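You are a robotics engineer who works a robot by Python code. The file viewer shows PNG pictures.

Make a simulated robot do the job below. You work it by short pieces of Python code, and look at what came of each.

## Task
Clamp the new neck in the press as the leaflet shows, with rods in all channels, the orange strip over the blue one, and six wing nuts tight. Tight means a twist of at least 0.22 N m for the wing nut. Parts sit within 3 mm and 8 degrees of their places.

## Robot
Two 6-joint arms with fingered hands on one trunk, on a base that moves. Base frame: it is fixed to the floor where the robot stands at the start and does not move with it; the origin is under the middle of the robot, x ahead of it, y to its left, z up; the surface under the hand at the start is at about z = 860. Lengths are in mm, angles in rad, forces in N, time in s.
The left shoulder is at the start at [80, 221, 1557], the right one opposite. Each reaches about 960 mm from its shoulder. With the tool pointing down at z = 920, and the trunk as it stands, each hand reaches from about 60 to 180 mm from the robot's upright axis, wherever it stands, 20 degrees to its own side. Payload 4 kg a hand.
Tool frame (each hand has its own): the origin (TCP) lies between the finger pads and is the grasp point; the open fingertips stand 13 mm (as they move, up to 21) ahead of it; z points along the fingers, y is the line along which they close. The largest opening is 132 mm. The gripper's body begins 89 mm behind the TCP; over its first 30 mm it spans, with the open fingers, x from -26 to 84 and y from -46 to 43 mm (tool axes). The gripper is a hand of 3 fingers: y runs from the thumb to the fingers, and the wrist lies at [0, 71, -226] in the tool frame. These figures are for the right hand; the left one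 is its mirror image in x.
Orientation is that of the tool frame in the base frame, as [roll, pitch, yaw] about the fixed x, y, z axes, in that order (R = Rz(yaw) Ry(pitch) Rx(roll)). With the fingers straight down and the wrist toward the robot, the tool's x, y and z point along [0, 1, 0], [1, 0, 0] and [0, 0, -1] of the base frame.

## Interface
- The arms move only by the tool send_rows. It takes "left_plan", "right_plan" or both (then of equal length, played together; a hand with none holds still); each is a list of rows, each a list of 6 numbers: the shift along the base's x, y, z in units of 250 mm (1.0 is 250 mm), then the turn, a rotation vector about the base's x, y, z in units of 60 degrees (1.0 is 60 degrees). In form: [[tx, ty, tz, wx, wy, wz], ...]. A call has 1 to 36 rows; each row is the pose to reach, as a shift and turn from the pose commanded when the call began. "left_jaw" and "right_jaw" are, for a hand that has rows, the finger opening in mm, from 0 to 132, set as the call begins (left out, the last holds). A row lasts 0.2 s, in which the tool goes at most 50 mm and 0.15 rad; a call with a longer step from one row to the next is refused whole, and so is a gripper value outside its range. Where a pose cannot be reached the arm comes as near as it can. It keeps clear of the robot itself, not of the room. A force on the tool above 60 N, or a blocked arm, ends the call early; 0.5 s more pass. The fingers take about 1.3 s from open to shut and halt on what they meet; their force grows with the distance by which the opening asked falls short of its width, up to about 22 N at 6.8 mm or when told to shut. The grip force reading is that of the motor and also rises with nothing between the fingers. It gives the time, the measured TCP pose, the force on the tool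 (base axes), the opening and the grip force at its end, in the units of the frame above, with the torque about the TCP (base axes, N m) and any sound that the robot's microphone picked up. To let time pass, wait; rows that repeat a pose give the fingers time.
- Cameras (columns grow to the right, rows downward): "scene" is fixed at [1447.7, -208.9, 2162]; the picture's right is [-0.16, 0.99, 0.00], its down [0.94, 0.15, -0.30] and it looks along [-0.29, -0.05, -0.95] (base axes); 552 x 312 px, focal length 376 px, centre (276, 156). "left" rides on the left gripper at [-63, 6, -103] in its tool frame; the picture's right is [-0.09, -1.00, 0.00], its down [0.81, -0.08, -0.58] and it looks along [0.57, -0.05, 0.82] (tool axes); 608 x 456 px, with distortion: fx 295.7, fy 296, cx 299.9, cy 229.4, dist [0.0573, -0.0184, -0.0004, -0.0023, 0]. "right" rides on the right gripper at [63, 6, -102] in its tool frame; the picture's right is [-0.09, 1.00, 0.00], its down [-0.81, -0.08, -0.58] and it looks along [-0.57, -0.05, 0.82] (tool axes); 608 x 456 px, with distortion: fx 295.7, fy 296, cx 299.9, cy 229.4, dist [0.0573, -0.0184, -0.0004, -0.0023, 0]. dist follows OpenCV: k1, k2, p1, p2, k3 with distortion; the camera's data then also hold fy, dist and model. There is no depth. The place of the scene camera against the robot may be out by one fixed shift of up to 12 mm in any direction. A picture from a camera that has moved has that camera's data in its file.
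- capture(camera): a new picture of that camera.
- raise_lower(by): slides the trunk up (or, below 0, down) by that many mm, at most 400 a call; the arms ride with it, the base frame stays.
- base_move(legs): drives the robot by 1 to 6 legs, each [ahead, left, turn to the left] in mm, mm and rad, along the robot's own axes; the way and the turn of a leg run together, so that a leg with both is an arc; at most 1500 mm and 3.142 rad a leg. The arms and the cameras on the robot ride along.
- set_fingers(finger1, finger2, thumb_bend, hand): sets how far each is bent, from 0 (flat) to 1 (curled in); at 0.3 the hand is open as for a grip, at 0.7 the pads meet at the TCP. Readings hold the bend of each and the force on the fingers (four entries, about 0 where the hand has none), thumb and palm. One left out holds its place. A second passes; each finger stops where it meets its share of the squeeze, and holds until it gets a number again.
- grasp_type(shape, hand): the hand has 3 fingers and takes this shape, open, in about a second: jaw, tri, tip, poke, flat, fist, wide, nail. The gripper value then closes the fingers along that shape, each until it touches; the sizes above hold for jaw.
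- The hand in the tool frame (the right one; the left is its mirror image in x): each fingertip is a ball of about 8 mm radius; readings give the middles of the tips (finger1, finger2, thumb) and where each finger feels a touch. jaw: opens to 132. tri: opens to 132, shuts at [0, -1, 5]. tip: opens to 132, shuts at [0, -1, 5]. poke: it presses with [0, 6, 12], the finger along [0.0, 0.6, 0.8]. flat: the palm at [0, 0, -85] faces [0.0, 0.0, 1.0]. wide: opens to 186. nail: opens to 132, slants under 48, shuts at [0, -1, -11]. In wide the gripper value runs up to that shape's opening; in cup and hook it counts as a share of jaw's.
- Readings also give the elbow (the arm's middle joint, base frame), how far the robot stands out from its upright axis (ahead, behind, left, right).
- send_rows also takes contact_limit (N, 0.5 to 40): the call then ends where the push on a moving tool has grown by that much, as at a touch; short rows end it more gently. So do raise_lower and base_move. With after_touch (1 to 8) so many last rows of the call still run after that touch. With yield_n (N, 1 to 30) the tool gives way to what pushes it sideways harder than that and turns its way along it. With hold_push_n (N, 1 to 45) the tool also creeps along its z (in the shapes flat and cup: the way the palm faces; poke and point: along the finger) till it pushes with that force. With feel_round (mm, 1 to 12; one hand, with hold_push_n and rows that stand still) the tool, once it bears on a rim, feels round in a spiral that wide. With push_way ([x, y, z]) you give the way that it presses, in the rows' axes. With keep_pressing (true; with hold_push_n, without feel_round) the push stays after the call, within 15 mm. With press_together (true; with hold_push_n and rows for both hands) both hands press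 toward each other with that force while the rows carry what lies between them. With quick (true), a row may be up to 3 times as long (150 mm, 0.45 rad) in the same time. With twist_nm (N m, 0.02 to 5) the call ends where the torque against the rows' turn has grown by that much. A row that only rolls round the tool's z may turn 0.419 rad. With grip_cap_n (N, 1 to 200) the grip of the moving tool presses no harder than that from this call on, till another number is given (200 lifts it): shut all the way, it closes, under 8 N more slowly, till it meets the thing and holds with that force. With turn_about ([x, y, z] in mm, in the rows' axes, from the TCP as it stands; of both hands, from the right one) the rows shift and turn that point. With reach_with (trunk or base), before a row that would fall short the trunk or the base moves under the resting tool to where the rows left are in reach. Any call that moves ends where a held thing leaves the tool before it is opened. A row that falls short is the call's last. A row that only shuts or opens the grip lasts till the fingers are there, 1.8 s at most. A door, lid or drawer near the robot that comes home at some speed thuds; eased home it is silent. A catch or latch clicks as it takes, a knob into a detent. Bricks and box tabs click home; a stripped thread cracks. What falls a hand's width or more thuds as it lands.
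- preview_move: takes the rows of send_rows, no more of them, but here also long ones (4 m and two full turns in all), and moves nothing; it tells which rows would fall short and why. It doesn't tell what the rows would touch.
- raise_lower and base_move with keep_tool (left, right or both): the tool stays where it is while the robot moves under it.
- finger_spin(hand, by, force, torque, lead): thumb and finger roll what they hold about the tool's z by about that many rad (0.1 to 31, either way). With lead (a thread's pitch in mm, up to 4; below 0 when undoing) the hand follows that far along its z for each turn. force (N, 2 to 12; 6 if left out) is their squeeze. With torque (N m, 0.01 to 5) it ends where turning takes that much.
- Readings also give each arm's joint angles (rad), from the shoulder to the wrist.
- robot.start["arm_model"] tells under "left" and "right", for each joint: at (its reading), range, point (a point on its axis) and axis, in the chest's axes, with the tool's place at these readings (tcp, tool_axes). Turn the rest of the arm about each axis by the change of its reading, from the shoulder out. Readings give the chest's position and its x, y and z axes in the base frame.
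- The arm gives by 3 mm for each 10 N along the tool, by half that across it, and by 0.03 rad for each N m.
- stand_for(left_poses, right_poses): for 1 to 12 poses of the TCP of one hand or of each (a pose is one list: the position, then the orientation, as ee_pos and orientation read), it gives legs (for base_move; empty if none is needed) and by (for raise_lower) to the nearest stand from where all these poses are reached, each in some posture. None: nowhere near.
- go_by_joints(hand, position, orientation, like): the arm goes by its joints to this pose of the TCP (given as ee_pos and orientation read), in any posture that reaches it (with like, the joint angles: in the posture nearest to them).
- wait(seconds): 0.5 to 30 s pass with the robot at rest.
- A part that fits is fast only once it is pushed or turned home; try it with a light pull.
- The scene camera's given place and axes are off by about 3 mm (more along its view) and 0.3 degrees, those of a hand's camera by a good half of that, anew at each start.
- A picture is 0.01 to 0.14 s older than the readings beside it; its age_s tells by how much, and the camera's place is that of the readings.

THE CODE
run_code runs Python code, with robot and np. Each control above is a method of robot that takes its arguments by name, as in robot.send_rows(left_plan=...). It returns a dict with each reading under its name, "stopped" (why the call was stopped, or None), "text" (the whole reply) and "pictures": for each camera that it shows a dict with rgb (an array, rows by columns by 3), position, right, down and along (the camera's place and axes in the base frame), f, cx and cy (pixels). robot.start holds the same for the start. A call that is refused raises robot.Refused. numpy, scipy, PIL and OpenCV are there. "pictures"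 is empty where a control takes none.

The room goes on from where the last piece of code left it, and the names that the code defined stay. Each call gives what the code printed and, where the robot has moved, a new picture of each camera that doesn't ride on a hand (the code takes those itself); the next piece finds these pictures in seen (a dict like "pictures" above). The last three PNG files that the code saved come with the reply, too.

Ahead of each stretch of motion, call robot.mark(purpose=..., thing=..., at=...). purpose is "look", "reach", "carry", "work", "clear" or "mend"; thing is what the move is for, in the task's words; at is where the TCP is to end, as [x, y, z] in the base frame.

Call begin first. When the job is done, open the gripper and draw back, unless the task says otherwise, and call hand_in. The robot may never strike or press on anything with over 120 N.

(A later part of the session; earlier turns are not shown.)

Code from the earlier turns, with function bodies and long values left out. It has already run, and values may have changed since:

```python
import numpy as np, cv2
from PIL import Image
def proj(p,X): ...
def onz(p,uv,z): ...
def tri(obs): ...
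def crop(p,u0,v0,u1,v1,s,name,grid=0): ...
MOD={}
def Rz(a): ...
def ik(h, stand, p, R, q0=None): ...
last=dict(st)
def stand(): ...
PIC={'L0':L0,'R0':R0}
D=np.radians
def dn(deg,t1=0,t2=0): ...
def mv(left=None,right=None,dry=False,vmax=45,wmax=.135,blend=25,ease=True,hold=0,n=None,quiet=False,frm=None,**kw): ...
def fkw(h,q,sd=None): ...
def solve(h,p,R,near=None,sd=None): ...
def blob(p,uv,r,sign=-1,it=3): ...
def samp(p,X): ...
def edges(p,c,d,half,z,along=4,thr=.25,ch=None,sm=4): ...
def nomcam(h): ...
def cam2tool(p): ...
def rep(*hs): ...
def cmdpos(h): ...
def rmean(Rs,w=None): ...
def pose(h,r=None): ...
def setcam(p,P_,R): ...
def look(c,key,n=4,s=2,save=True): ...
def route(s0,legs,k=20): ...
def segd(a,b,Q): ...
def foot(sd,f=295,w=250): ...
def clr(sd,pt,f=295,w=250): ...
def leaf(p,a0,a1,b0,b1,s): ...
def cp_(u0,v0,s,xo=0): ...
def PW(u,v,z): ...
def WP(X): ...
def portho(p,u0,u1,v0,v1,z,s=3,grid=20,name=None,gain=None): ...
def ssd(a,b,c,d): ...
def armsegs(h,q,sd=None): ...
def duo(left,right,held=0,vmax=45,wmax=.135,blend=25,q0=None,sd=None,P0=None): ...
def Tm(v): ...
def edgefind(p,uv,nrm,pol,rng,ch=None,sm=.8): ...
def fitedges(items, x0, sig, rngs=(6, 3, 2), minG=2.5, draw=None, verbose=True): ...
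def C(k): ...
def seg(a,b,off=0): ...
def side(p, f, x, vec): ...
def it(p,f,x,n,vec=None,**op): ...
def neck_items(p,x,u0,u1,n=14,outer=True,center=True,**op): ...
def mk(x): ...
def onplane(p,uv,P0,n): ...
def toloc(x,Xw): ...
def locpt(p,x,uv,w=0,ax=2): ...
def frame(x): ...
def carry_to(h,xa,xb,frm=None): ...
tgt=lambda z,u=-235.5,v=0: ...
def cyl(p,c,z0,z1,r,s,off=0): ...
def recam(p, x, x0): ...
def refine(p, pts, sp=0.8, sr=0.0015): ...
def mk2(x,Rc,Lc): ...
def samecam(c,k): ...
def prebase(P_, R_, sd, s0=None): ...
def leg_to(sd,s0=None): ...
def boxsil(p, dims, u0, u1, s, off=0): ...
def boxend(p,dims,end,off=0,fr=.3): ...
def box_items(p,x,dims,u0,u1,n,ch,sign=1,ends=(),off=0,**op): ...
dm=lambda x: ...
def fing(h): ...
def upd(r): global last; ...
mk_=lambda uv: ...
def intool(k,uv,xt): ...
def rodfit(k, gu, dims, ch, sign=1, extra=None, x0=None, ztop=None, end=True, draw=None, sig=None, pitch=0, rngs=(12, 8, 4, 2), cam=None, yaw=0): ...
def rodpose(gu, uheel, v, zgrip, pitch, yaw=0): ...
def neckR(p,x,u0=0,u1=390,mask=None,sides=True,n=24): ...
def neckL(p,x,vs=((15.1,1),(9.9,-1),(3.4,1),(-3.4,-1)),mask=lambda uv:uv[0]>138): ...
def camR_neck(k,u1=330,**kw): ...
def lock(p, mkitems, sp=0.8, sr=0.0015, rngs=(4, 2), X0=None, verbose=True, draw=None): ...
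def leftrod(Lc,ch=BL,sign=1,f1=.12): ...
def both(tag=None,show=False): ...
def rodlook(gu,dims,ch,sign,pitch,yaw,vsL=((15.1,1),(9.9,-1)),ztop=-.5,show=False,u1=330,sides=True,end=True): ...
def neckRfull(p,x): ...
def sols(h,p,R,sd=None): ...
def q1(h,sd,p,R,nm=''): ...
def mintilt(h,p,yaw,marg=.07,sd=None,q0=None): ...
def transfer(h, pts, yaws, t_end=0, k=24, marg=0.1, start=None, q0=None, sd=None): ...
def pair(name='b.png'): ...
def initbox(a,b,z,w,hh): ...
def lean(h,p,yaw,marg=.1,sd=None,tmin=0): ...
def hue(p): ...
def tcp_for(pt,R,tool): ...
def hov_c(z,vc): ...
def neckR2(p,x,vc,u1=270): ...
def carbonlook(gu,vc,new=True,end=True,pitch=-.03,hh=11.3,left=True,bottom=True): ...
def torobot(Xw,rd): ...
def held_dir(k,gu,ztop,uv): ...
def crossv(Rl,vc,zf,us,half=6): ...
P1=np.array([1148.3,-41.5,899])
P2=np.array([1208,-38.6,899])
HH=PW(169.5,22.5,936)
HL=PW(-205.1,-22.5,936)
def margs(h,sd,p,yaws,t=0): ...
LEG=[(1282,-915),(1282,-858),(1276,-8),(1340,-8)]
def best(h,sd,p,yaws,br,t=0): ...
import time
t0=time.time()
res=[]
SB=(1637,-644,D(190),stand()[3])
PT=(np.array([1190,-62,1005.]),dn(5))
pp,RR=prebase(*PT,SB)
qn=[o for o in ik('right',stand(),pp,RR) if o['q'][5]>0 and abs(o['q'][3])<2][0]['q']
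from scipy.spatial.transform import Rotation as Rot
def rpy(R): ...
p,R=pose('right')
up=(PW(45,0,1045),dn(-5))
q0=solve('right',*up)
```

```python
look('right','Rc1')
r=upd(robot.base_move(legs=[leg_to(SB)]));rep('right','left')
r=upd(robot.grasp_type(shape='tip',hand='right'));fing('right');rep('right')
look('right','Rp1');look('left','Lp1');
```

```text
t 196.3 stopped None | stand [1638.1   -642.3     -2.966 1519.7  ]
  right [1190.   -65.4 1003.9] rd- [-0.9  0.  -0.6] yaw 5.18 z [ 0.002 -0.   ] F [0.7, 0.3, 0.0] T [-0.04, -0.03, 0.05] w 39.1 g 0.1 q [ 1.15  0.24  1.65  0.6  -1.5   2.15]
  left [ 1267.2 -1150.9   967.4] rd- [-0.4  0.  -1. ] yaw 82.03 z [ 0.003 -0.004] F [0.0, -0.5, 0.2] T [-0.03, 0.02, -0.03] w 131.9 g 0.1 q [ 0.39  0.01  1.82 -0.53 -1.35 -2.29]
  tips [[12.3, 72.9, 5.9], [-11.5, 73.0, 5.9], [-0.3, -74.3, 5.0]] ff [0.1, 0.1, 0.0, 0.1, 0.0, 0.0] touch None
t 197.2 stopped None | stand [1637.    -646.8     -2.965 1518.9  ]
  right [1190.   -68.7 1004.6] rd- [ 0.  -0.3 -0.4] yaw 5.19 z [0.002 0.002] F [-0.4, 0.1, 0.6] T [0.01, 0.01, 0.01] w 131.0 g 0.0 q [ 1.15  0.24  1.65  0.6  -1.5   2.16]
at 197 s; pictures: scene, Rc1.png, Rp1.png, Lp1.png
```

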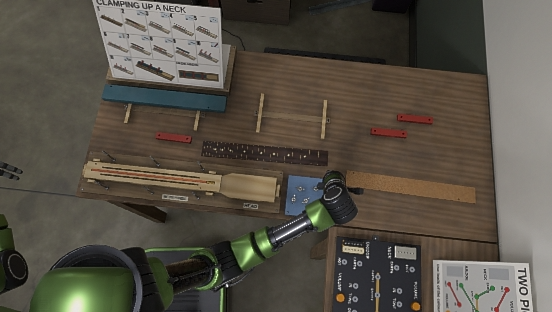

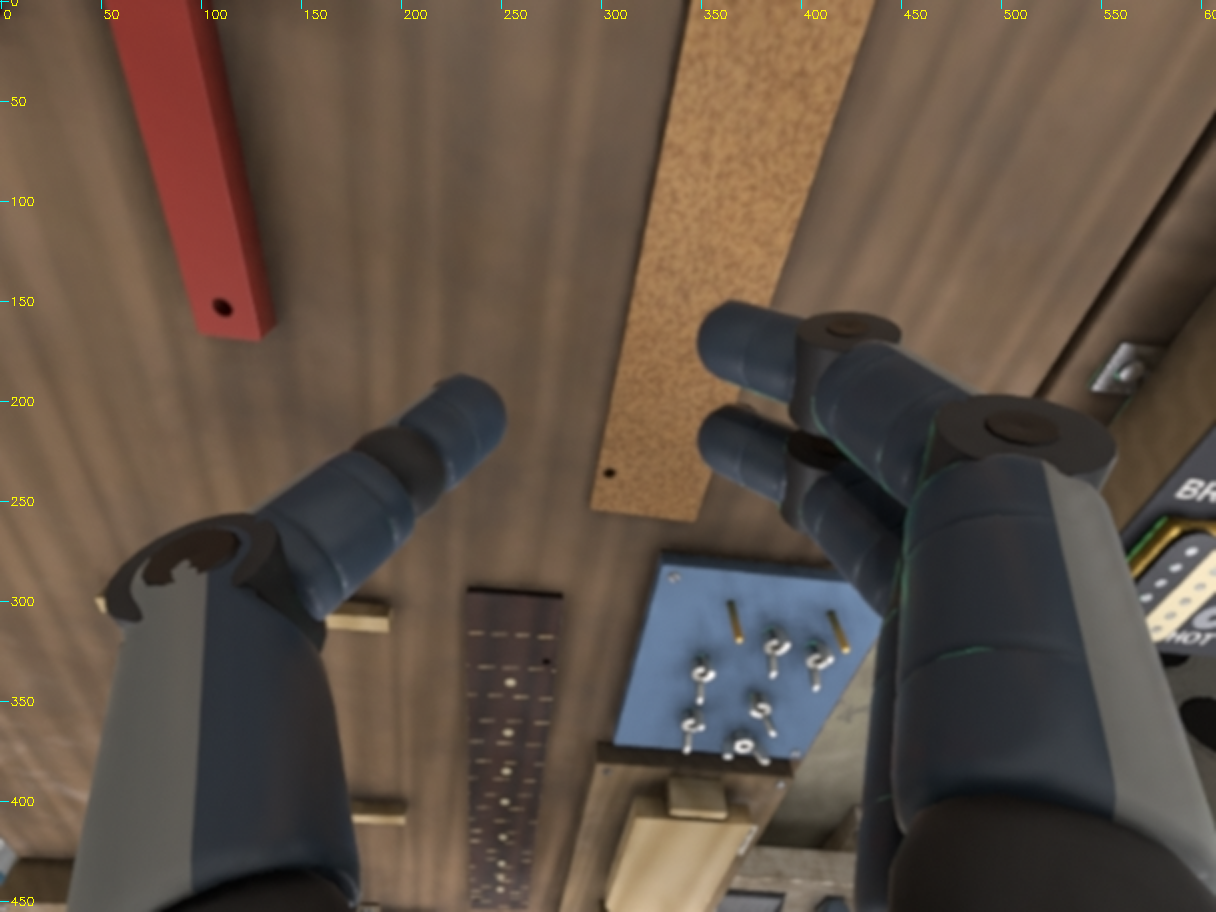

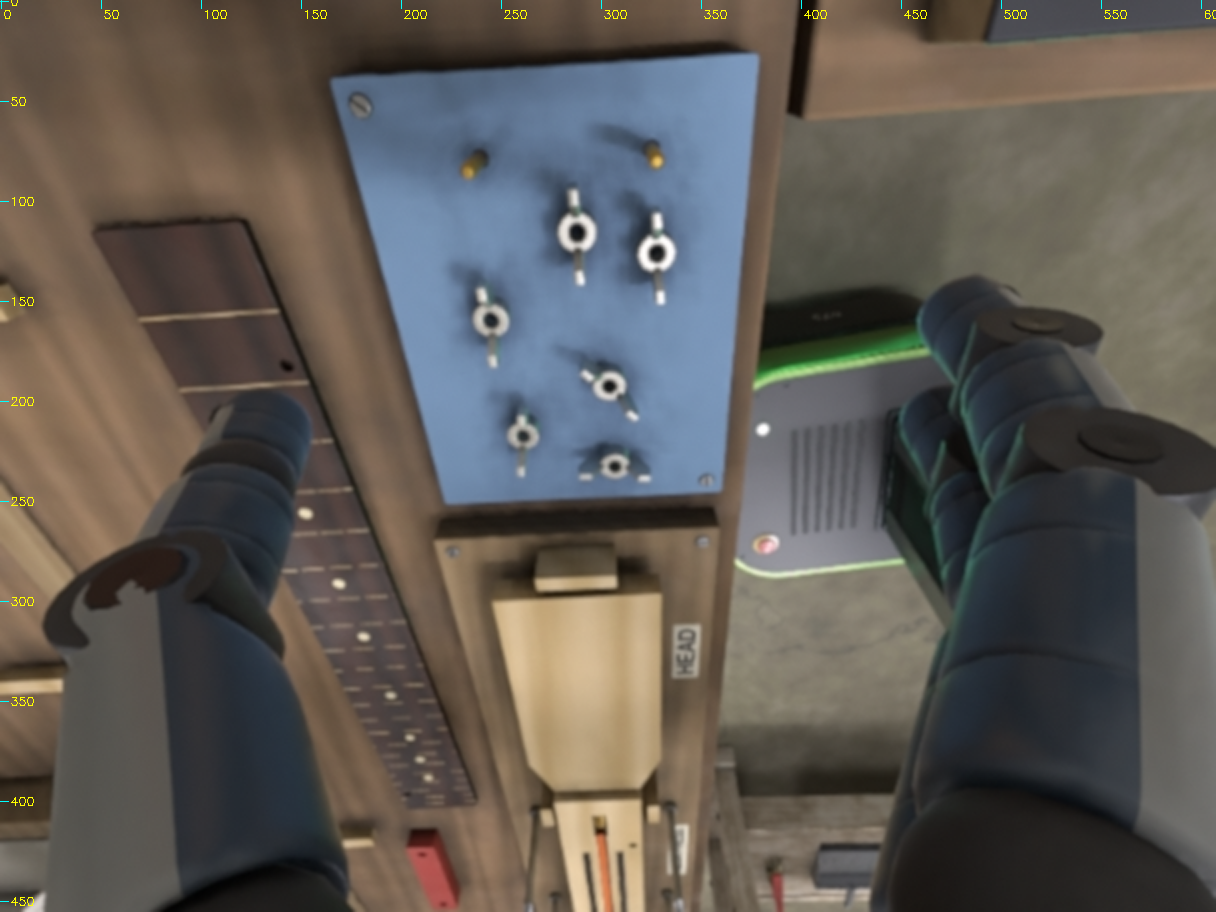

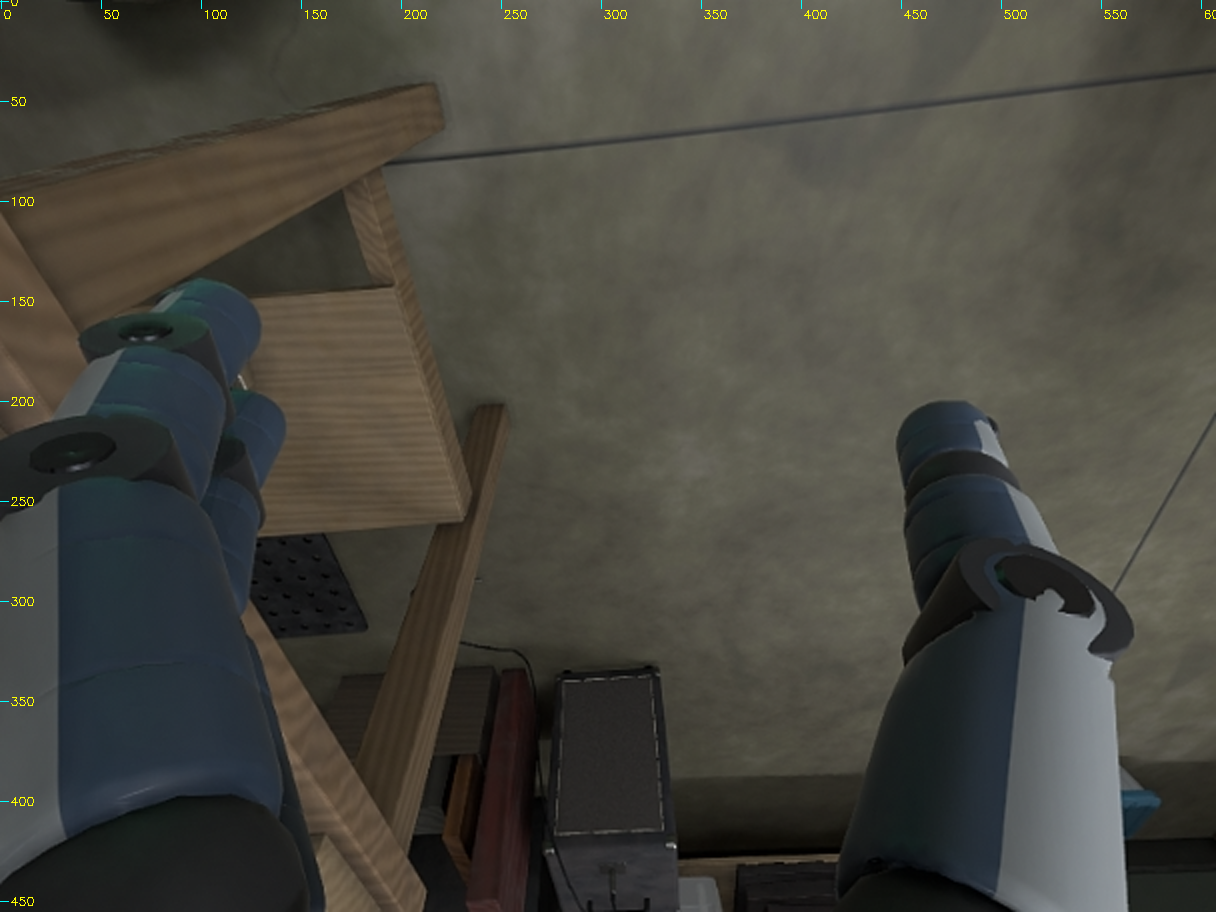

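```python
crop(PIC['Rp1'],215,55,355,175,8,'a.png',10);crop(PIC['Rc1'],330,285,440,390,9,'b.png',10);crop(PIC['Rp1'],255,385,350,456,10,'c.png',10);
```

```text
at 197 s; pictures: a.png, b.png, c.png
```

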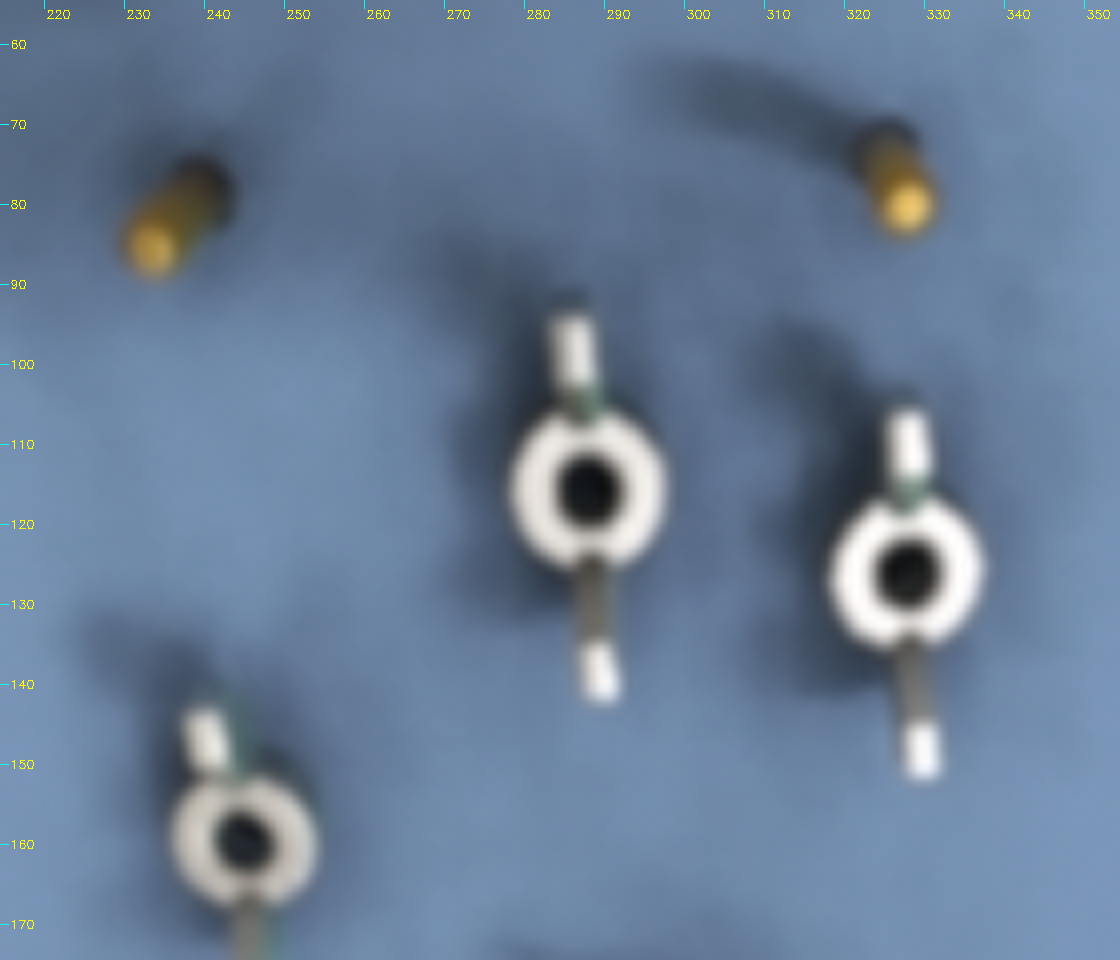

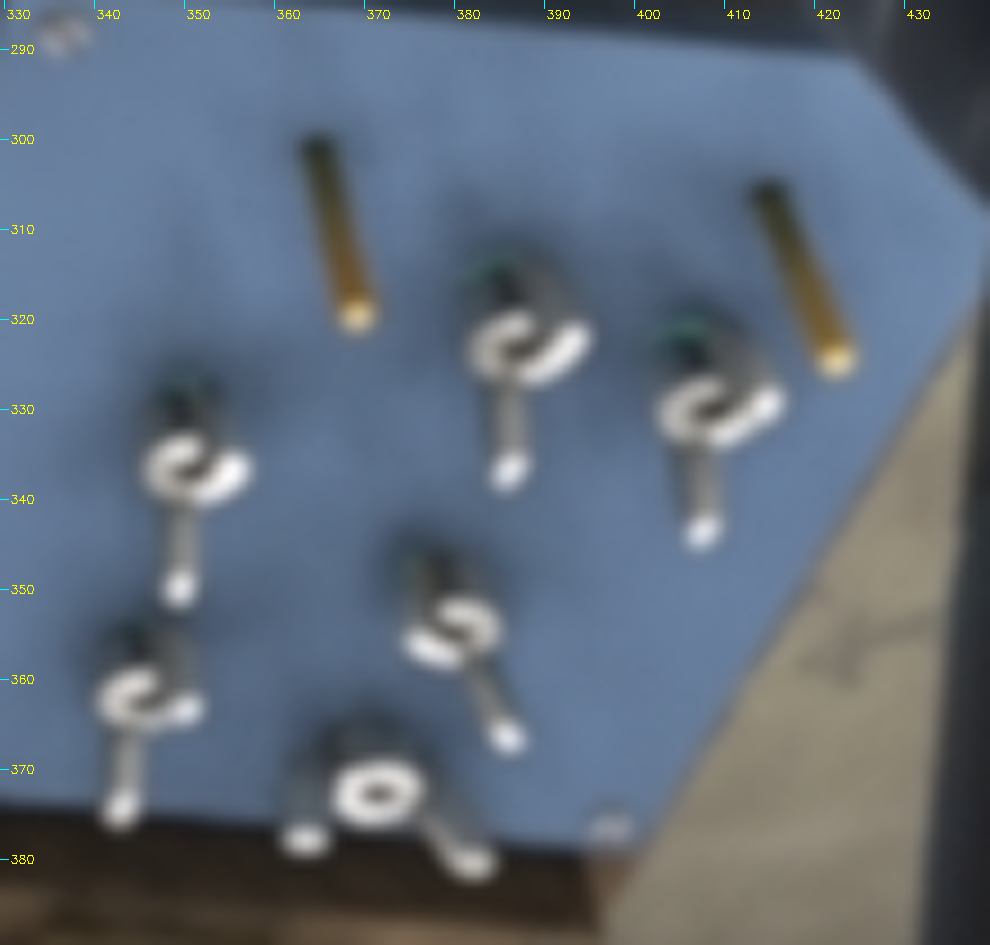

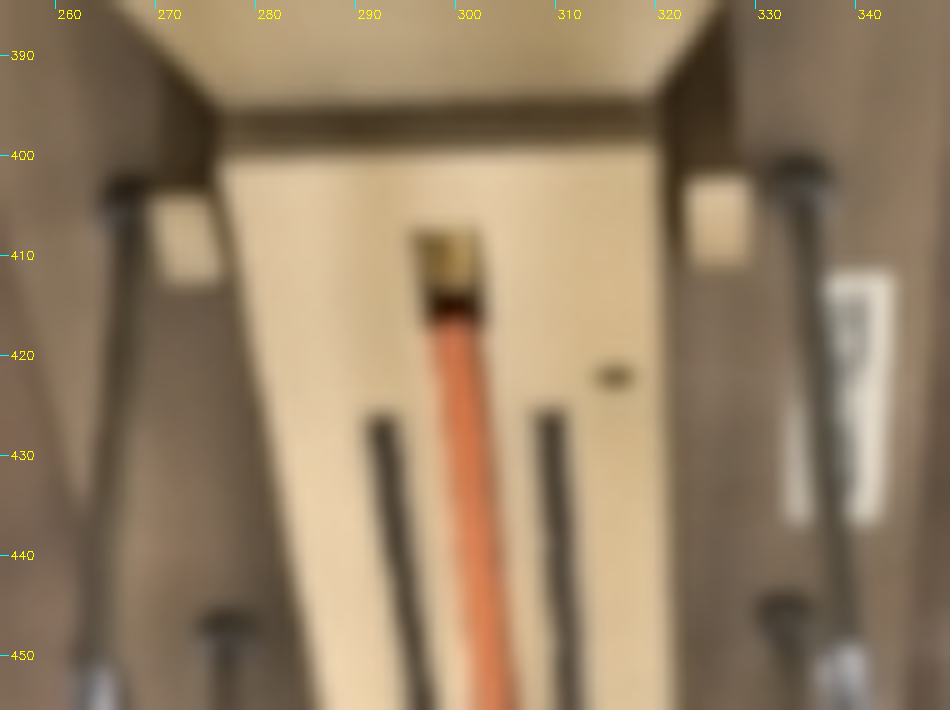

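```python
A=C('Rp1');B=C('Rc1')
for n_,a,b in(('pin1 top',(233.5,85.8),(369.2,319.4)),('pin1 base',(239.5,78.2),(364.8,301)),('pin2 top',(328,80.3),(422.4,324.4)),('pin2 base',(325.2,73.2),(415,306)),
  ('nutA',(288,116),(387.5,323)),('wA-',(289.4,138.5),(386,336.8)),('wA+',(286.2,98.5),(393,322)),('nutB',(328,126.2),(408.5,330)),('wB-',(329.7,148.3),(407.5,343.6)),('wB+',(328.1,110),(414.7,329.2)),('nutC',(245,159.8),(350.7,336.7))):
    X_,e=tri([(A,a),(B,b)]);print(n_,X_.round(1),e)
d=np.linalg.norm(A['position']-[1208,-39,898]);print(d,d/296)
print(onz(A,(278.3,116),881.5),onz(A,(297.7,116),881.5),onz(A,(283.8,116),881.5),onz(A,(292.2,116),881.5),onz(A,(286,94),890.5),onz(A,(289.6,142),890.5),onz(A,(324.4,80),898),onz(A,(331.4,80),898))
```

```text
pin1 top [1148.   -41.6  897.7] [array([-0.1,  0.1]), array([ 0.1, -0. ])]
pin1 base [1147.7  -41.   872.4] [array([-0.1,  0.1]), array([ 0.1, -0.1])]
pin2 top [1207.9  -38.4  897.5] [array([-0.3,  0.2]), array([ 0.2, -0.1])]
pin2 base [1207.9  -37.9  872.4] [array([-0.3,  0.3]), array([ 0.2, -0.1])]
nutA [1181.5  -64.   880.5] [array([-0.1,  0.1]), array([ 0., -0.])]
wA- [1182.3  -77.5  889.7] [array([-0.2,  0.2]), array([ 0.2, -0.1])]
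wA+ [1180.9  -50.5  889.4] [array([-0.1,  0.1]), array([ 0.1, -0. ])]
nutB [1211.   -71.5  880.5] [array([-0.3,  0.2]), array([ 0.2, -0.1])]
wB- [1212.3  -84.9  889.7] [array([-0.3,  0.3]), array([ 0.2, -0.1])]
wB+ [1209.8  -57.8  889.4] [array([-0.,  0.]), array([ 0., -0.])]
nutC [1146.1  -97.6  880.6] [array([-0.3,  0.2]), array([ 0.2, -0.1])]
212.16202637736302 0.7167636026262264
[1174.5070102  -63.7522048  881.5      ] [1188.64009813  -63.7367279   881.5       ] [1178.51141271  -63.74430001  881.5       ] [1184.63110077  -63.73758905  881.5       ] [1180.95160747  -47.46881977  890.5       ] [1182.58104096  -79.66507465  890.5       ] [1205.75244911  -38.05475449  898.        ] [1210.17125827  -38.07166933  898.        ]
at 197 s; pictures: none, as the robot has not moved
```

```python
PIN1=np.array([1147.9,-41.5,897.6]);PIN2=np.array([1207.9,-38.3,897.6])
robot.mark(purpose='reach',thing='pin',at=[1147.9,-41.5,898])
mv(right=[(PIN1+[0,0,22],dn(10))],n=7,right_jaw=14)
fing('right');look('right','Rp2');
```

```text
plan right n 7 minmarg 0.52 maxdq 0.09 elbowz 1164 err 0.0 q end [ 1.12  0.37  1.21  0.65 -1.29  1.93] elbow [1419. -306. 1182.]
  >> ["right joints allow a turn about the tool's z of: [0.873, -1.92]"]
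t 199.3 stopped None | stand [1636.8   -646.5     -2.965 1518.9  ]
  right [1147.7  -41.5  920. ] rd- [ 0.1 -0.1 -0.2] yaw 10.14 z [-0.003 -0.003] F [0.2, -0.6, 0.3] T [-0.01, 0.02, 0.02] w 22.4 g 7.7 q [ 1.12  0.37  1.2   0.65 -1.29  1.93]
  tips [[12.2, 18.9, 4.7], [-12.5, 18.0, 5.5], [1.1, -19.9, 4.1]] ff [0.0, 0.1, 0.0, 0.0, 0.0, 0.0] touch None
at 199 s; pictures: scene, Rp2.png
```

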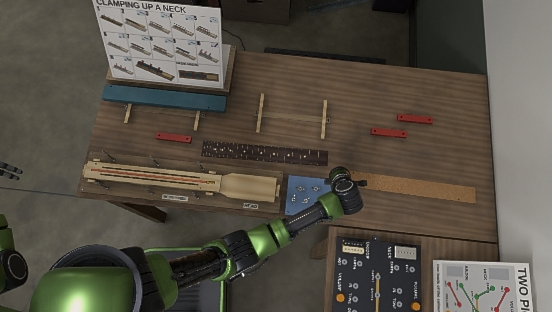

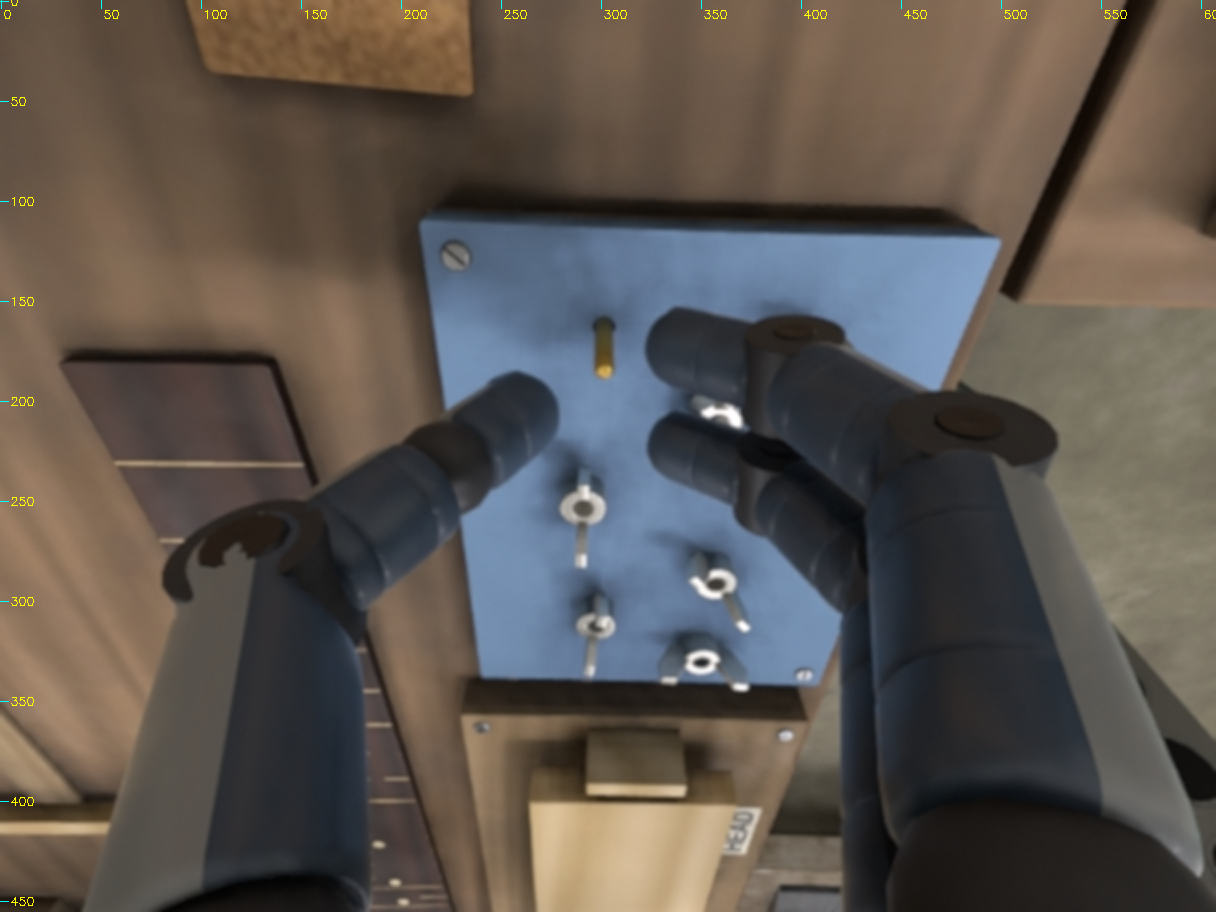

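```python
for k in PIC:
    rd=PIC[k].get('rd')
    if rd and k[0]=='R': print(k,rd.get('right_shape'),rd.get('right_width'),rd.get('right_bend'),rd.get([q for q in rd if q.startswith('right_fingert')][0]))
print(robot.start['text'][:200])
```

```text
R0 jaw 131.9 [0.3, 0.3, 0.3] [[11.1, 74.0, 4.9], [-11.8, 74.2, 4.7], [0.3, -75.2, 3.7]]
R1 jaw 131.9 [0.3, 0.3, 0.3] [[11.1, 74.0, 4.9], [-11.8, 74.2, 4.7], [0.3, -75.2, 3.7]]
R2 jaw 91.1 [0.43, 0.43, 0.43] [[11.7, 53.1, 6.6], [-12.5, 53.2, 5.2], [0.1, -53.8, 4.0]]
R3 jaw 74.8 [0.47, 0.47, 0.47] [[12.5, 44.8, 5.0], [-11.6, 45.3, 5.5], [0.5, -47.5, 4.0]]
R4 jaw 53.0 [0.54, 0.54, 0.54] [[12.3, 34.8, 5.1], [-12.4, 35.1, 4.5], [0.3, -34.2, 3.4]]
R5 jaw 52.6 [0.54, 0.54, 0.54] [[12.3, 34.8, 5.1], [-12.4, 35.1, 4.5], [0.3, -34.2, 3.4]]
R6 jaw 51.6 [0.54, 0.54, 0.54] [[11.6, 33.8, 4.5], [-11.9, 34.1, 5.2], [-0.3, -34.8, 2.7]]
R7 jaw 51.6 [0.55, 0.55, 0.54] [[11.6, 33.8, 4.5], [-11.9, 34.1, 5.2], [-0.3, -34.8, 2.7]]
R8 jaw 51.8 [0.55, 0.55, 0.54] [[11.6, 33.8, 4.5], [-11.9, 34.1, 5.2], [-0.3, -34.8, 2.7]]
R9 jaw 51.6 [0.55, 0.55, 0.54] [[11.8, 33.3, 4.3], [-12.3, 32.9, 4.8], [-0.3, -34.8, 2.7]]
R10 nail 130.2 [0.3, 0.3, 0.31] [[12.4, 73.2, 5.7], [-12.5, 72.8, 5.2], [0.0, -74.9, 3.9]]
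R11 nail 19.9 [0.7, 0.69, 0.5] [[11.6, 18.0, -11.2], [-12.1, 17.9, -10.6], [-0.9, -16.7, -12.9]]
R12 nail 0.2 [0.76, 0.75, 0.6] [[11.8, 5.7, -12.8], [-12.1, 6.9, -9.6], [-0.2, -6.9, -13.2]]
R13 jaw 130.4 [0.32, 0.32, 0.3] [[12.6, 70.0, 5.6], [-12.6, 69.7, 7.0], [0.4, -74.4, 5.0]]
R14 jaw 3.9 [0.69, 0.69, 0.73] [[12.0, 9.4, 5.6], [-11.8, 10.1, 5.1], [0.1, -8.1, 3.3]]
R15 jaw 2.3 [0.7, 0.69, 0.72] [[12.3, 8.5, 4.7], [-12.7, 9.6, 5.2], [-0.1, -7.8, 3.4]]
R16 jaw 2.8 [0.7, 0.7, 0.71] [[12.7, 7.8, 4.4], [-11.4, 8.6, 3.9], [-0.1, -7.8, 3.4]]
R17 jaw 2.8 [0.7, 0.7, 0.71] [[12.7, 7.8, 4.4], [-11.4, 8.6, 3.9], [-0.1, -7.8, 3.4]]
R18 jaw 2.8 [0.7, 0.7, 0.71] [[12.7, 7.8, 4.4], [-11.4, 8.6, 3.9], [-0.1, -7.8, 3.4]]
R19 jaw 2.9 [0.7, 0.7, 0.71] [[12.7, 7.8, 4.4], [-11.4, 8.6, 3.9], [-0.1, -7.8, 3.4]]
R20 jaw 23.8 [0.63, 0.63, 0.62] [[11.7, 19.7, 5.3], [-11.7, 19.7, 5.4], [0.4, -21.6, 3.5]]
R21 nail 0.0 [0.75, 0.75, 0.6] [[12.1, 7.3, -11.4], [-12.2, 7.7, -11.0], [0.4, -6.1, -13.6]]
R22 nail 0.0 [0.75, 0.75, 0.6] [[12.1, 7.3, -11.4], [-12.2, 7.7, -11.0], [0.4, -6.1, -13.6]]
R23 nail 0.0 [0.75, 0.75, 0.6] [[12.1, 7.3, -11.4], [-12.2, 7.7, -11.0], [0.4, -6.1, -13.6]]
R24 nail 16.2 [0.71, 0.71, 0.51] [[11.9, 16.4, -10.5], [-11.8, 15.5, -10.7], [0.6, -17.3, -12.1]]
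Rb1 jaw 15.3 [0.65, 0.65, 0.65] [[12.2, 16.5, 5.4], [-12.1, 15.9, 6.0], [0.0, -17.5, 4.7]]
Rb2 jaw 15.4 [0.65, 0.65, 0.65] [[12.2, 16.5, 5.4], [-12.1, 15.9, 6.0], [-0.2, -16.3, 4.4]]
Rb3 jaw 1.0 [0.7, 0.7, 0.69] [[12.3, 7.3, 5.2], [-11.7, 6.3, 5.5], [-0.3, -10.3, 4.1]]
Rb4 jaw 0.3 [0.7, 0.7, 0.69] [[12.3, 7.3, 5.2], [-11.7, 6.3, 5.5], [-0.3, -10.3, 4.1]]
R25 jaw 0.0 [0.7, 0.71, 0.69] [[12.3, 7.3, 5.2], [-12.0, 6.3, 5.2], [-0.3, -10.3, 4.1]]
R26 jaw 0.0 [0.7, 0.71, 0.69] [[12.3, 7.3, 5.2], [-12.0, 6.3, 5.2], [-0.3, -10.3, 4.1]]
R27 jaw 0.0 [0.7, 0.71, 0.69] [[12.3, 7.3, 5.2], [-12.0, 6.3, 5.2], [-0.3, -10.3, 4.1]]
R28 jaw 0.0 [0.7, 0.7, 0.69] [[12.3, 7.3, 5.2], [-12.2, 7.4, 5.1], [-0.3, -10.3, 4.1]]
R29 jaw 16.5 [0.65, 0.65, 0.65] [[12.3, 15.5, 5.0], [-11.8, 16.5, 4.3], [0.5, -16.9, 4.9]]
Ra1 jaw 16.5 [0.65, 0.65, 0.65] [[12.3, 15.5, 5.0], [-11.8, 16.5, 4.3], [0.5, -16.9, 4.9]]
Ra2 jaw 16.5 [0.65, 0.65, 0.65] [[12.3, 15.5, 5.0], [-11.8, 16.5, 4.3], [0.5, -16.9, 4.9]]
Ra3 jaw 2.0 [0.7, 0.7, 0.72] [[11.3, 7.7, 4.8], [-11.6, 9.0, 4.7], [-0.6, -9.2, 2.8]]
Ra4 jaw 1.6 [0.7, 0.7, 0.71] [[11.3, 7.7, 4.8], [-12.5, 8.1, 4.7], [0.7, -9.1, 4.4]]
R30 jaw 0.7 [0.7, 0.7, 0.7] [[11.3, 7.7, 4.8], [-12.5, 8.1, 4.7], [0.7, -9.1, 4.4]]
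R31 jaw 0.7 [0.7, 0.7, 0.7] [[11.3, 7.7, 4.8], [-12.5, 8.1, 4.7], [0.7, -9.1, 4.4]]
R32 jaw 0.7 [0.7, 0.7, 0.7] [[11.3, 7.7, 4.8], [-12.5, 8.1, 4.7], [0.7, -9.1, 4.4]]
R33 jaw 0.7 [0.7, 0.7, 0.7] [[11.3, 7.7, 4.8], [-12.5, 8.1, 4.7], [0.7, -9.1, 4.4]]
R34 jaw 0.7 [0.7, 0.7, 0.7] [[11.3, 7.7, 4.8], [-12.5, 8.1, 4.7], [0.7, -9.1, 4.4]]
R35 jaw 0.7 [0.7, 0.7, 0.7] [[11.3, 7.7, 4.8], [-12.5, 8.1, 4.7], [0.7, -9.1, 4.4]]
R36 jaw 9.9 [0.67, 0.67, 0.67] [[12.1, 12.4, 5.6], [-12.3, 12.8, 5.7], [0.1, -13.7, 4.0]]
Rc1 jaw 39.1 [0.58, 0.58, 0.58] [[12.5, 27.8, 5.9], [-12.2, 28.4, 5.2], [0.0, -28.8, 4.1]]
Rp1 tip 131.0 [0.31, 0.31, 0.3] [[12.3, 72.9, 5.9], [-11.5, 73.0, 5.9], [-0.3, -74.3, 5.0]]
Rp2 tip 22.4 [0.64, 0.64, 0.63] [[12.2, 18.9, 4.7], [-12.5, 18.0, 5.5], [1.1, -19.9, 4.1]]
clock: 0.0
left_ee_pos: [752.8, 221.4, 1152.3]
left_orientation: [2.45, 0.0, 1.573]
left_force: [-0.4, -0.3, 0.3]
left_torque: [0.0, -0.01, -0.01]
left_width: 131.9
left_finger_force: 0.0
left_shape:
at 199 s; pictures: none, as the robot has not moved
```

```python
ims=[]
for k in('R11','R24','R22','Rp2'):
    p_=dict(PIC[k]);p_['rgb']=(255*(np.clip(PIC[k]['rgbf'],0,255)/255)**.6).astype(np.uint8)
    ims.append(crop(p_,220,140,390,280,4,None,20))
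Image.fromarray(np.vstack([np.hstack(ims[:2]),np.hstack(ims[2:])])).save('a.png')
```

```text
at 199 s; pictures: a.png
```

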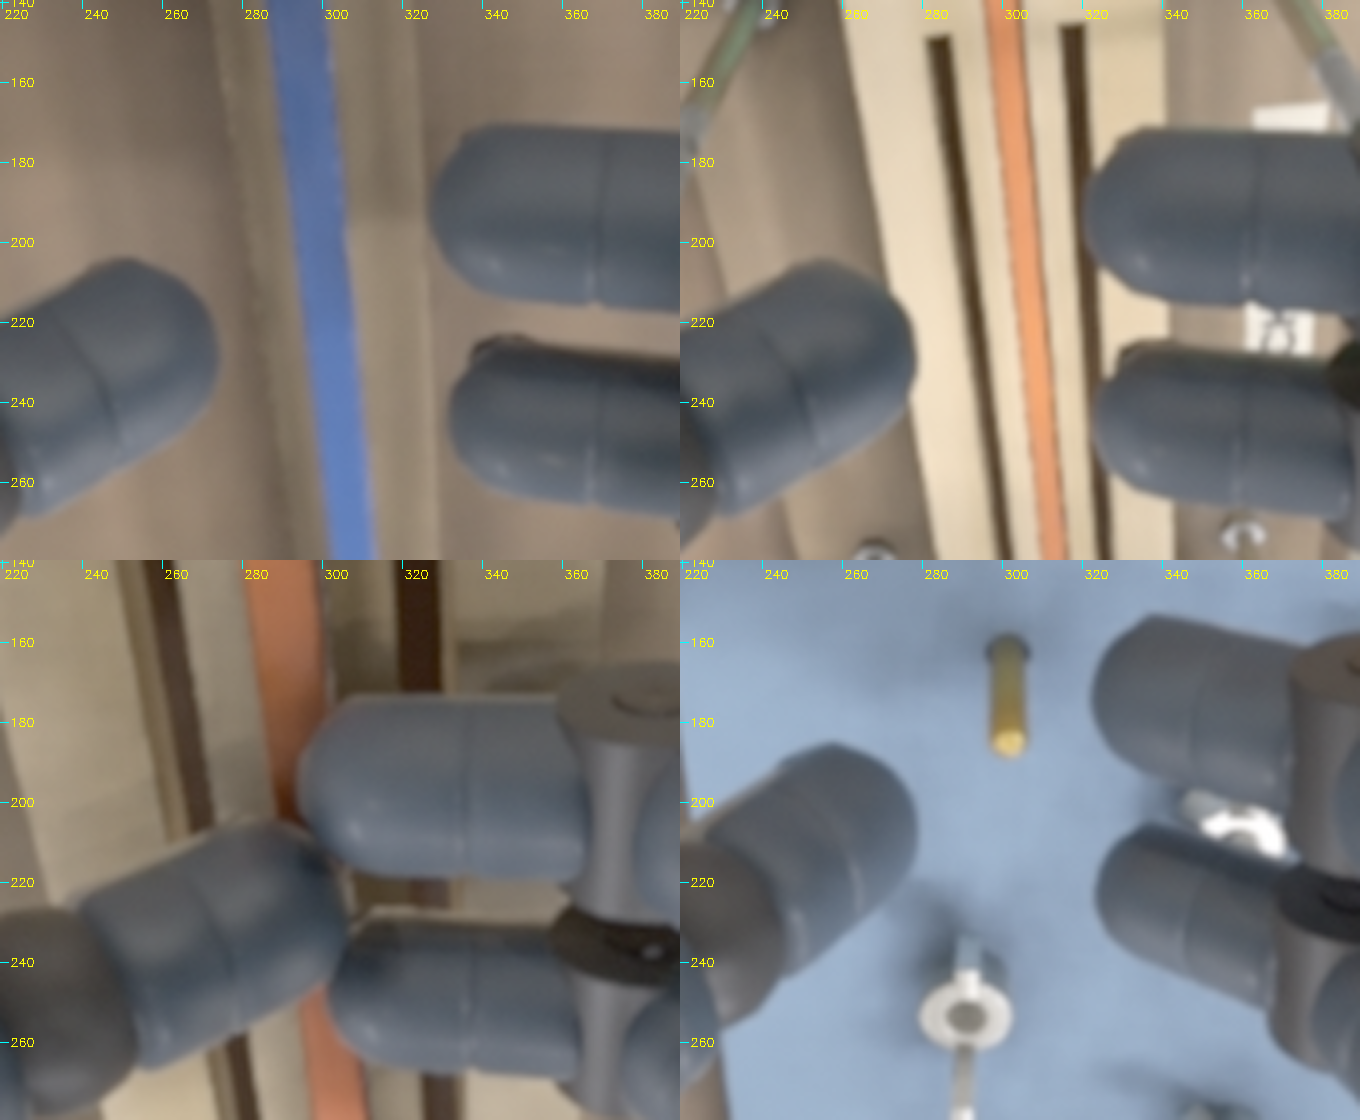

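```python
A=C('Rp2');p,R=PIC['Rp2']['ee']
TP=lambda X,k='Rp2':PIC[k]['ee'][1].T@(np.array(X)-PIC[k]['ee'][0])
t=blob(PIC['Rp2'],(301.5,185),3,1);print(t,onz(A,t,897.6),TP(onz(A,t,897.6)),TP(onz(A,(301.2,162.6),872.5)),onz(A,(301.2,162.6),872.5))
print('cam in tool',TP(A['position']))
def balls(k,tips,box=(220,140,390,280),s=7,name='a.png',extra=()):
    A=C(k);p,R=PIC[k]['ee'];p_=dict(PIC[k]);p_['rgb']=(255*(np.clip(PIC[k]['rgbf'],0,255)/255)**.6).astype(np.uint8)
    im=crop(p_,*box,s,None,10)
    for t_,r_ in [(t,8) for t in tips]+list(extra):
        Xc=p+R@np.array(t_,float);d=Xc-A['position'];dist=np.linalg.norm(d);d/=dist;e1=np.cross(d,[1,0,0.3]);e1/=np.linalg.norm(e1);e2=np.cross(d,e1)
        an=np.linspace(0,2*np.pi,48);uv=proj(A,Xc+r_*(np.cos(an)[:,None]*e1+np.sin(an)[:,None]*e2))
        for u,v in uv:cv2.circle(im,(int((u-box[0]+.5)*s),int((v-box[1]+.5)*s)),1,(255,0,0),-1)
    Image.fromarray(im).save(name)
balls('Rp2',[(12,18.5,5),(-12,18.5,5),(0,-19.6,4)])
```

```text
[302.46507882 186.42237331] [1148.82499976  -42.33435088  897.6       ] [-0.94561944  1.05763375 22.36904791] [ 0.36545466  0.67158564 47.46747916] [1148.14592704  -41.18193618  872.5       ]
cam in tool [  62.11234265    5.74082406 -102.08301201]
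at 199 s; pictures: a.png
```

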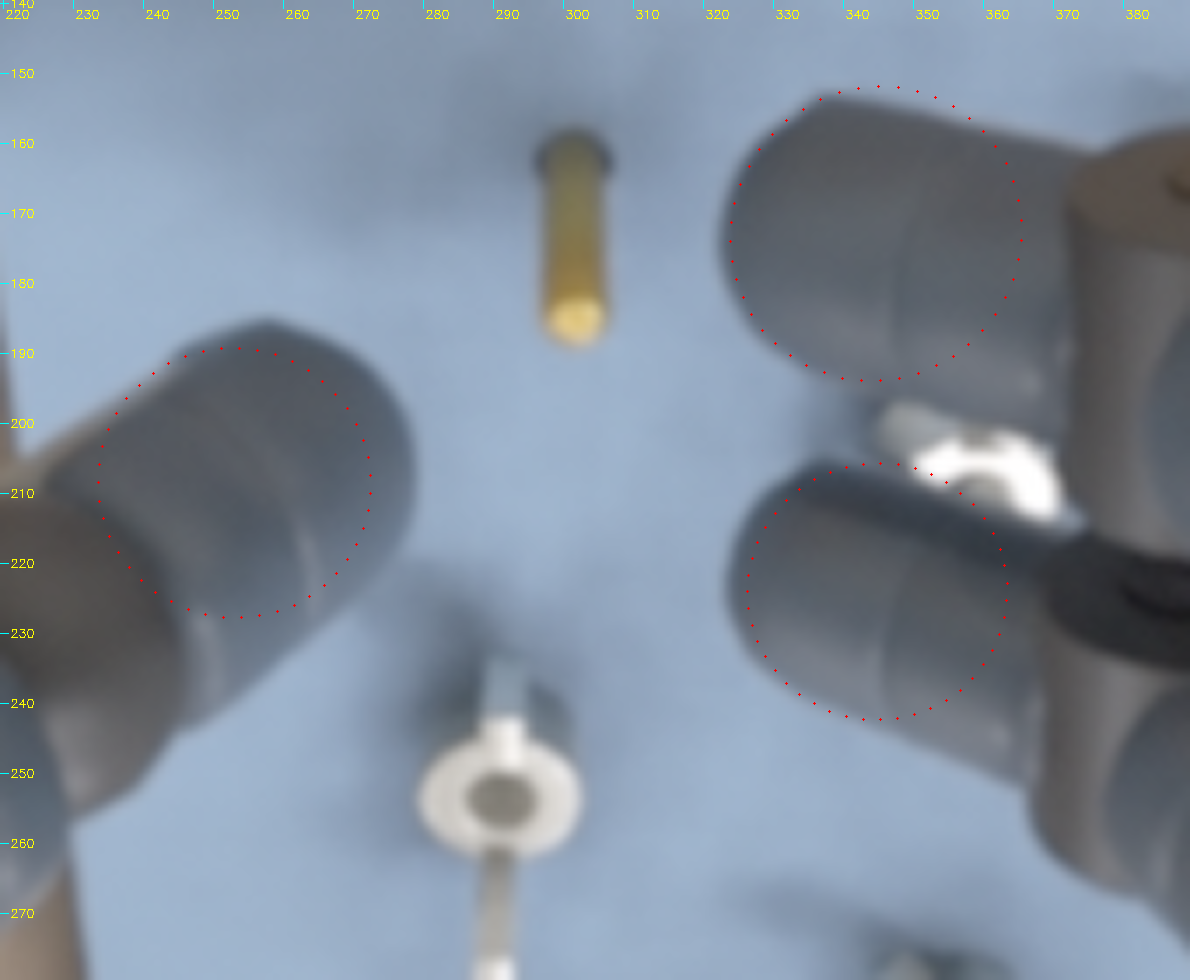

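```python
p,R=pose('right')
pin=(onz(A,(301.7,185.3),897.6)+onz(A,(301.4,162.6),872.5))/2;print(pin)
Rg=dn(10);tg=pin-Rg@[-6.3,-0.3,0];tg[2]=889.5
mv(right=[(tg+[0,0,14],Rg),(tg,Rg)],n=5,blend=6,contact_limit=4)
fing('right');look('right','Rp3',save=False);balls('Rp3',[(12,15,5),(-12,15,5),(0,-16,4)],extra=[((-6.3,-.3,-8.1),2),((-6.3,-.3,17),2)])
```

```text
[1148.33531787  -41.48091299  885.05      ]
  plan right n 5 minmarg 0.73 maxdq 0.03 elbowz 1184 err 0.0 q end [ 1.12  0.4   1.07  0.67 -1.21  1.86] elbow [1413. -296. 1188.]
  >> ["right joints allow a turn about the tool's z of: [0.873, -1.222]"]
t 201.2 stopped None | stand [1636.6   -647.1     -2.965 1519.1  ]
  right [1147.4  -35.2  890.2] rd- [-0.5  0.9  0.4] yaw 9.73 z [0.    0.002] F [-0.2, 0.2, -0.2] T [0.05, -0.01, 0.01] w 15.0 g 0.0 q [ 1.12  0.4   1.07  0.67 -1.2   1.86]
  tips [[11.5, 15.3, 5.5], [-12.1, 14.9, 5.2], [0.5, -16.4, 4.2]] ff [0.1, 0.0, 0.1, 0.0, 0.0, 0.0] touch None
at 201 s; pictures: scene, a.png
```

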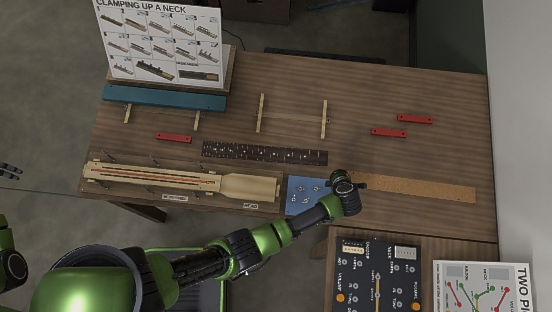

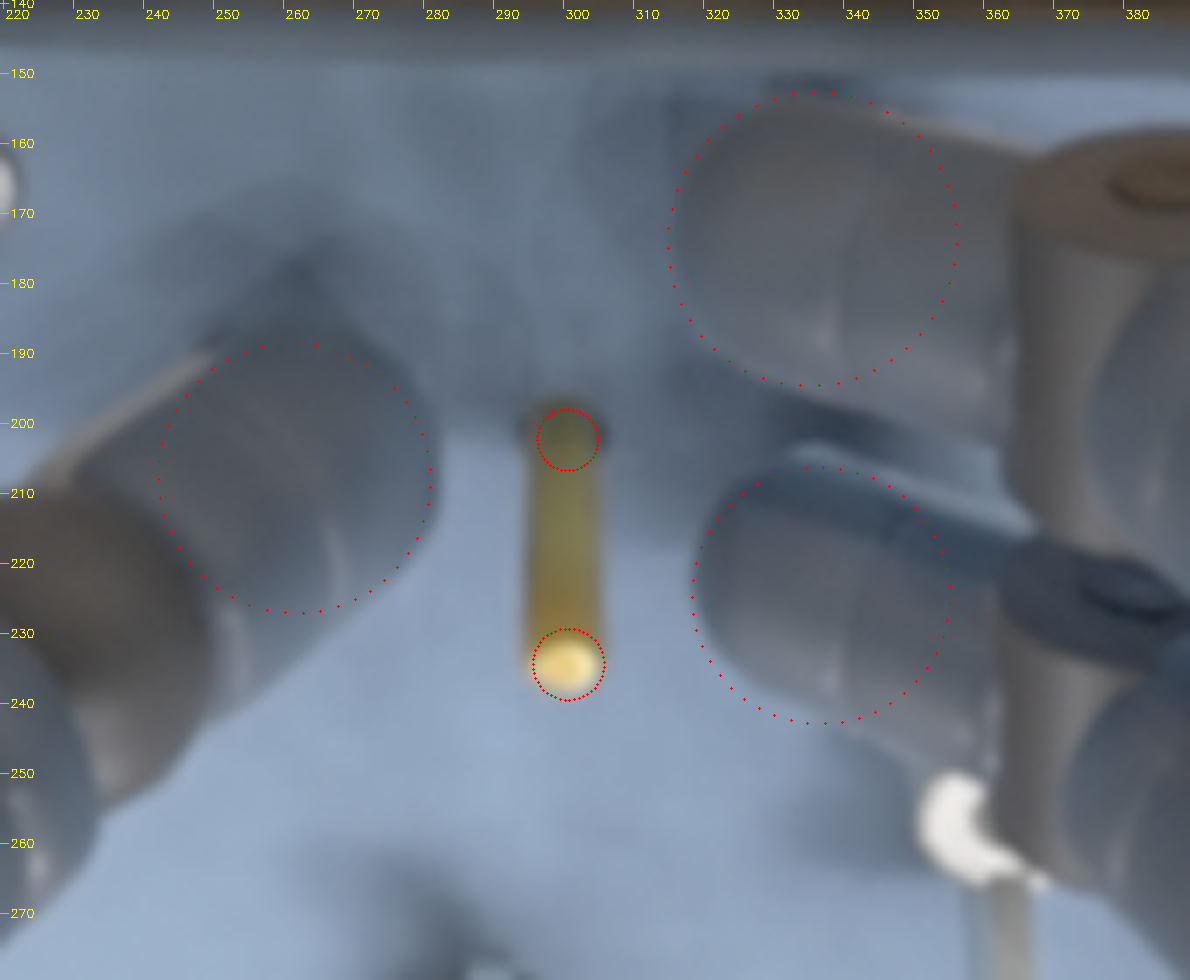

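```python
r=upd(robot.set_fingers(finger2=0.712,thumb_bend=0.712,hand='right'));fing('right');print(last['right_bend']);rep('right')
look('right','Rp4',save=False);tp=last['right_fingertips'];balls('Rp4',tp,extra=[((-6.3,-.3,-8.1),2),((-6.3,-.3,17),2)])
```

```text
tips [[11.5, 15.3, 5.5], [-11.2, 5.9, 4.5], [0.2, -7.5, 3.5]] ff [0.0, 3.1, 0.1, 0.0, 3.1, 0.1] touch [None, [-7.7, 1.7, 4.1], [-5.2, -2.7, 4.4]]
[0.66, 0.71, 0.72]
t 202.6 stopped None | stand [1636.6   -647.2     -2.965 1519.1  ]
  right [1147.6  -35.4  889.9] rd- [-0.6  1.   0.5] yaw 9.73 z [0.    0.002] F [1.2, 0.1, 0.5] T [0.04, -0.01, 0.04] w 10.3 g 3.0 q [ 1.12  0.4   1.07  0.67 -1.2   1.86]
at 203 s; pictures: scene, a.png
```

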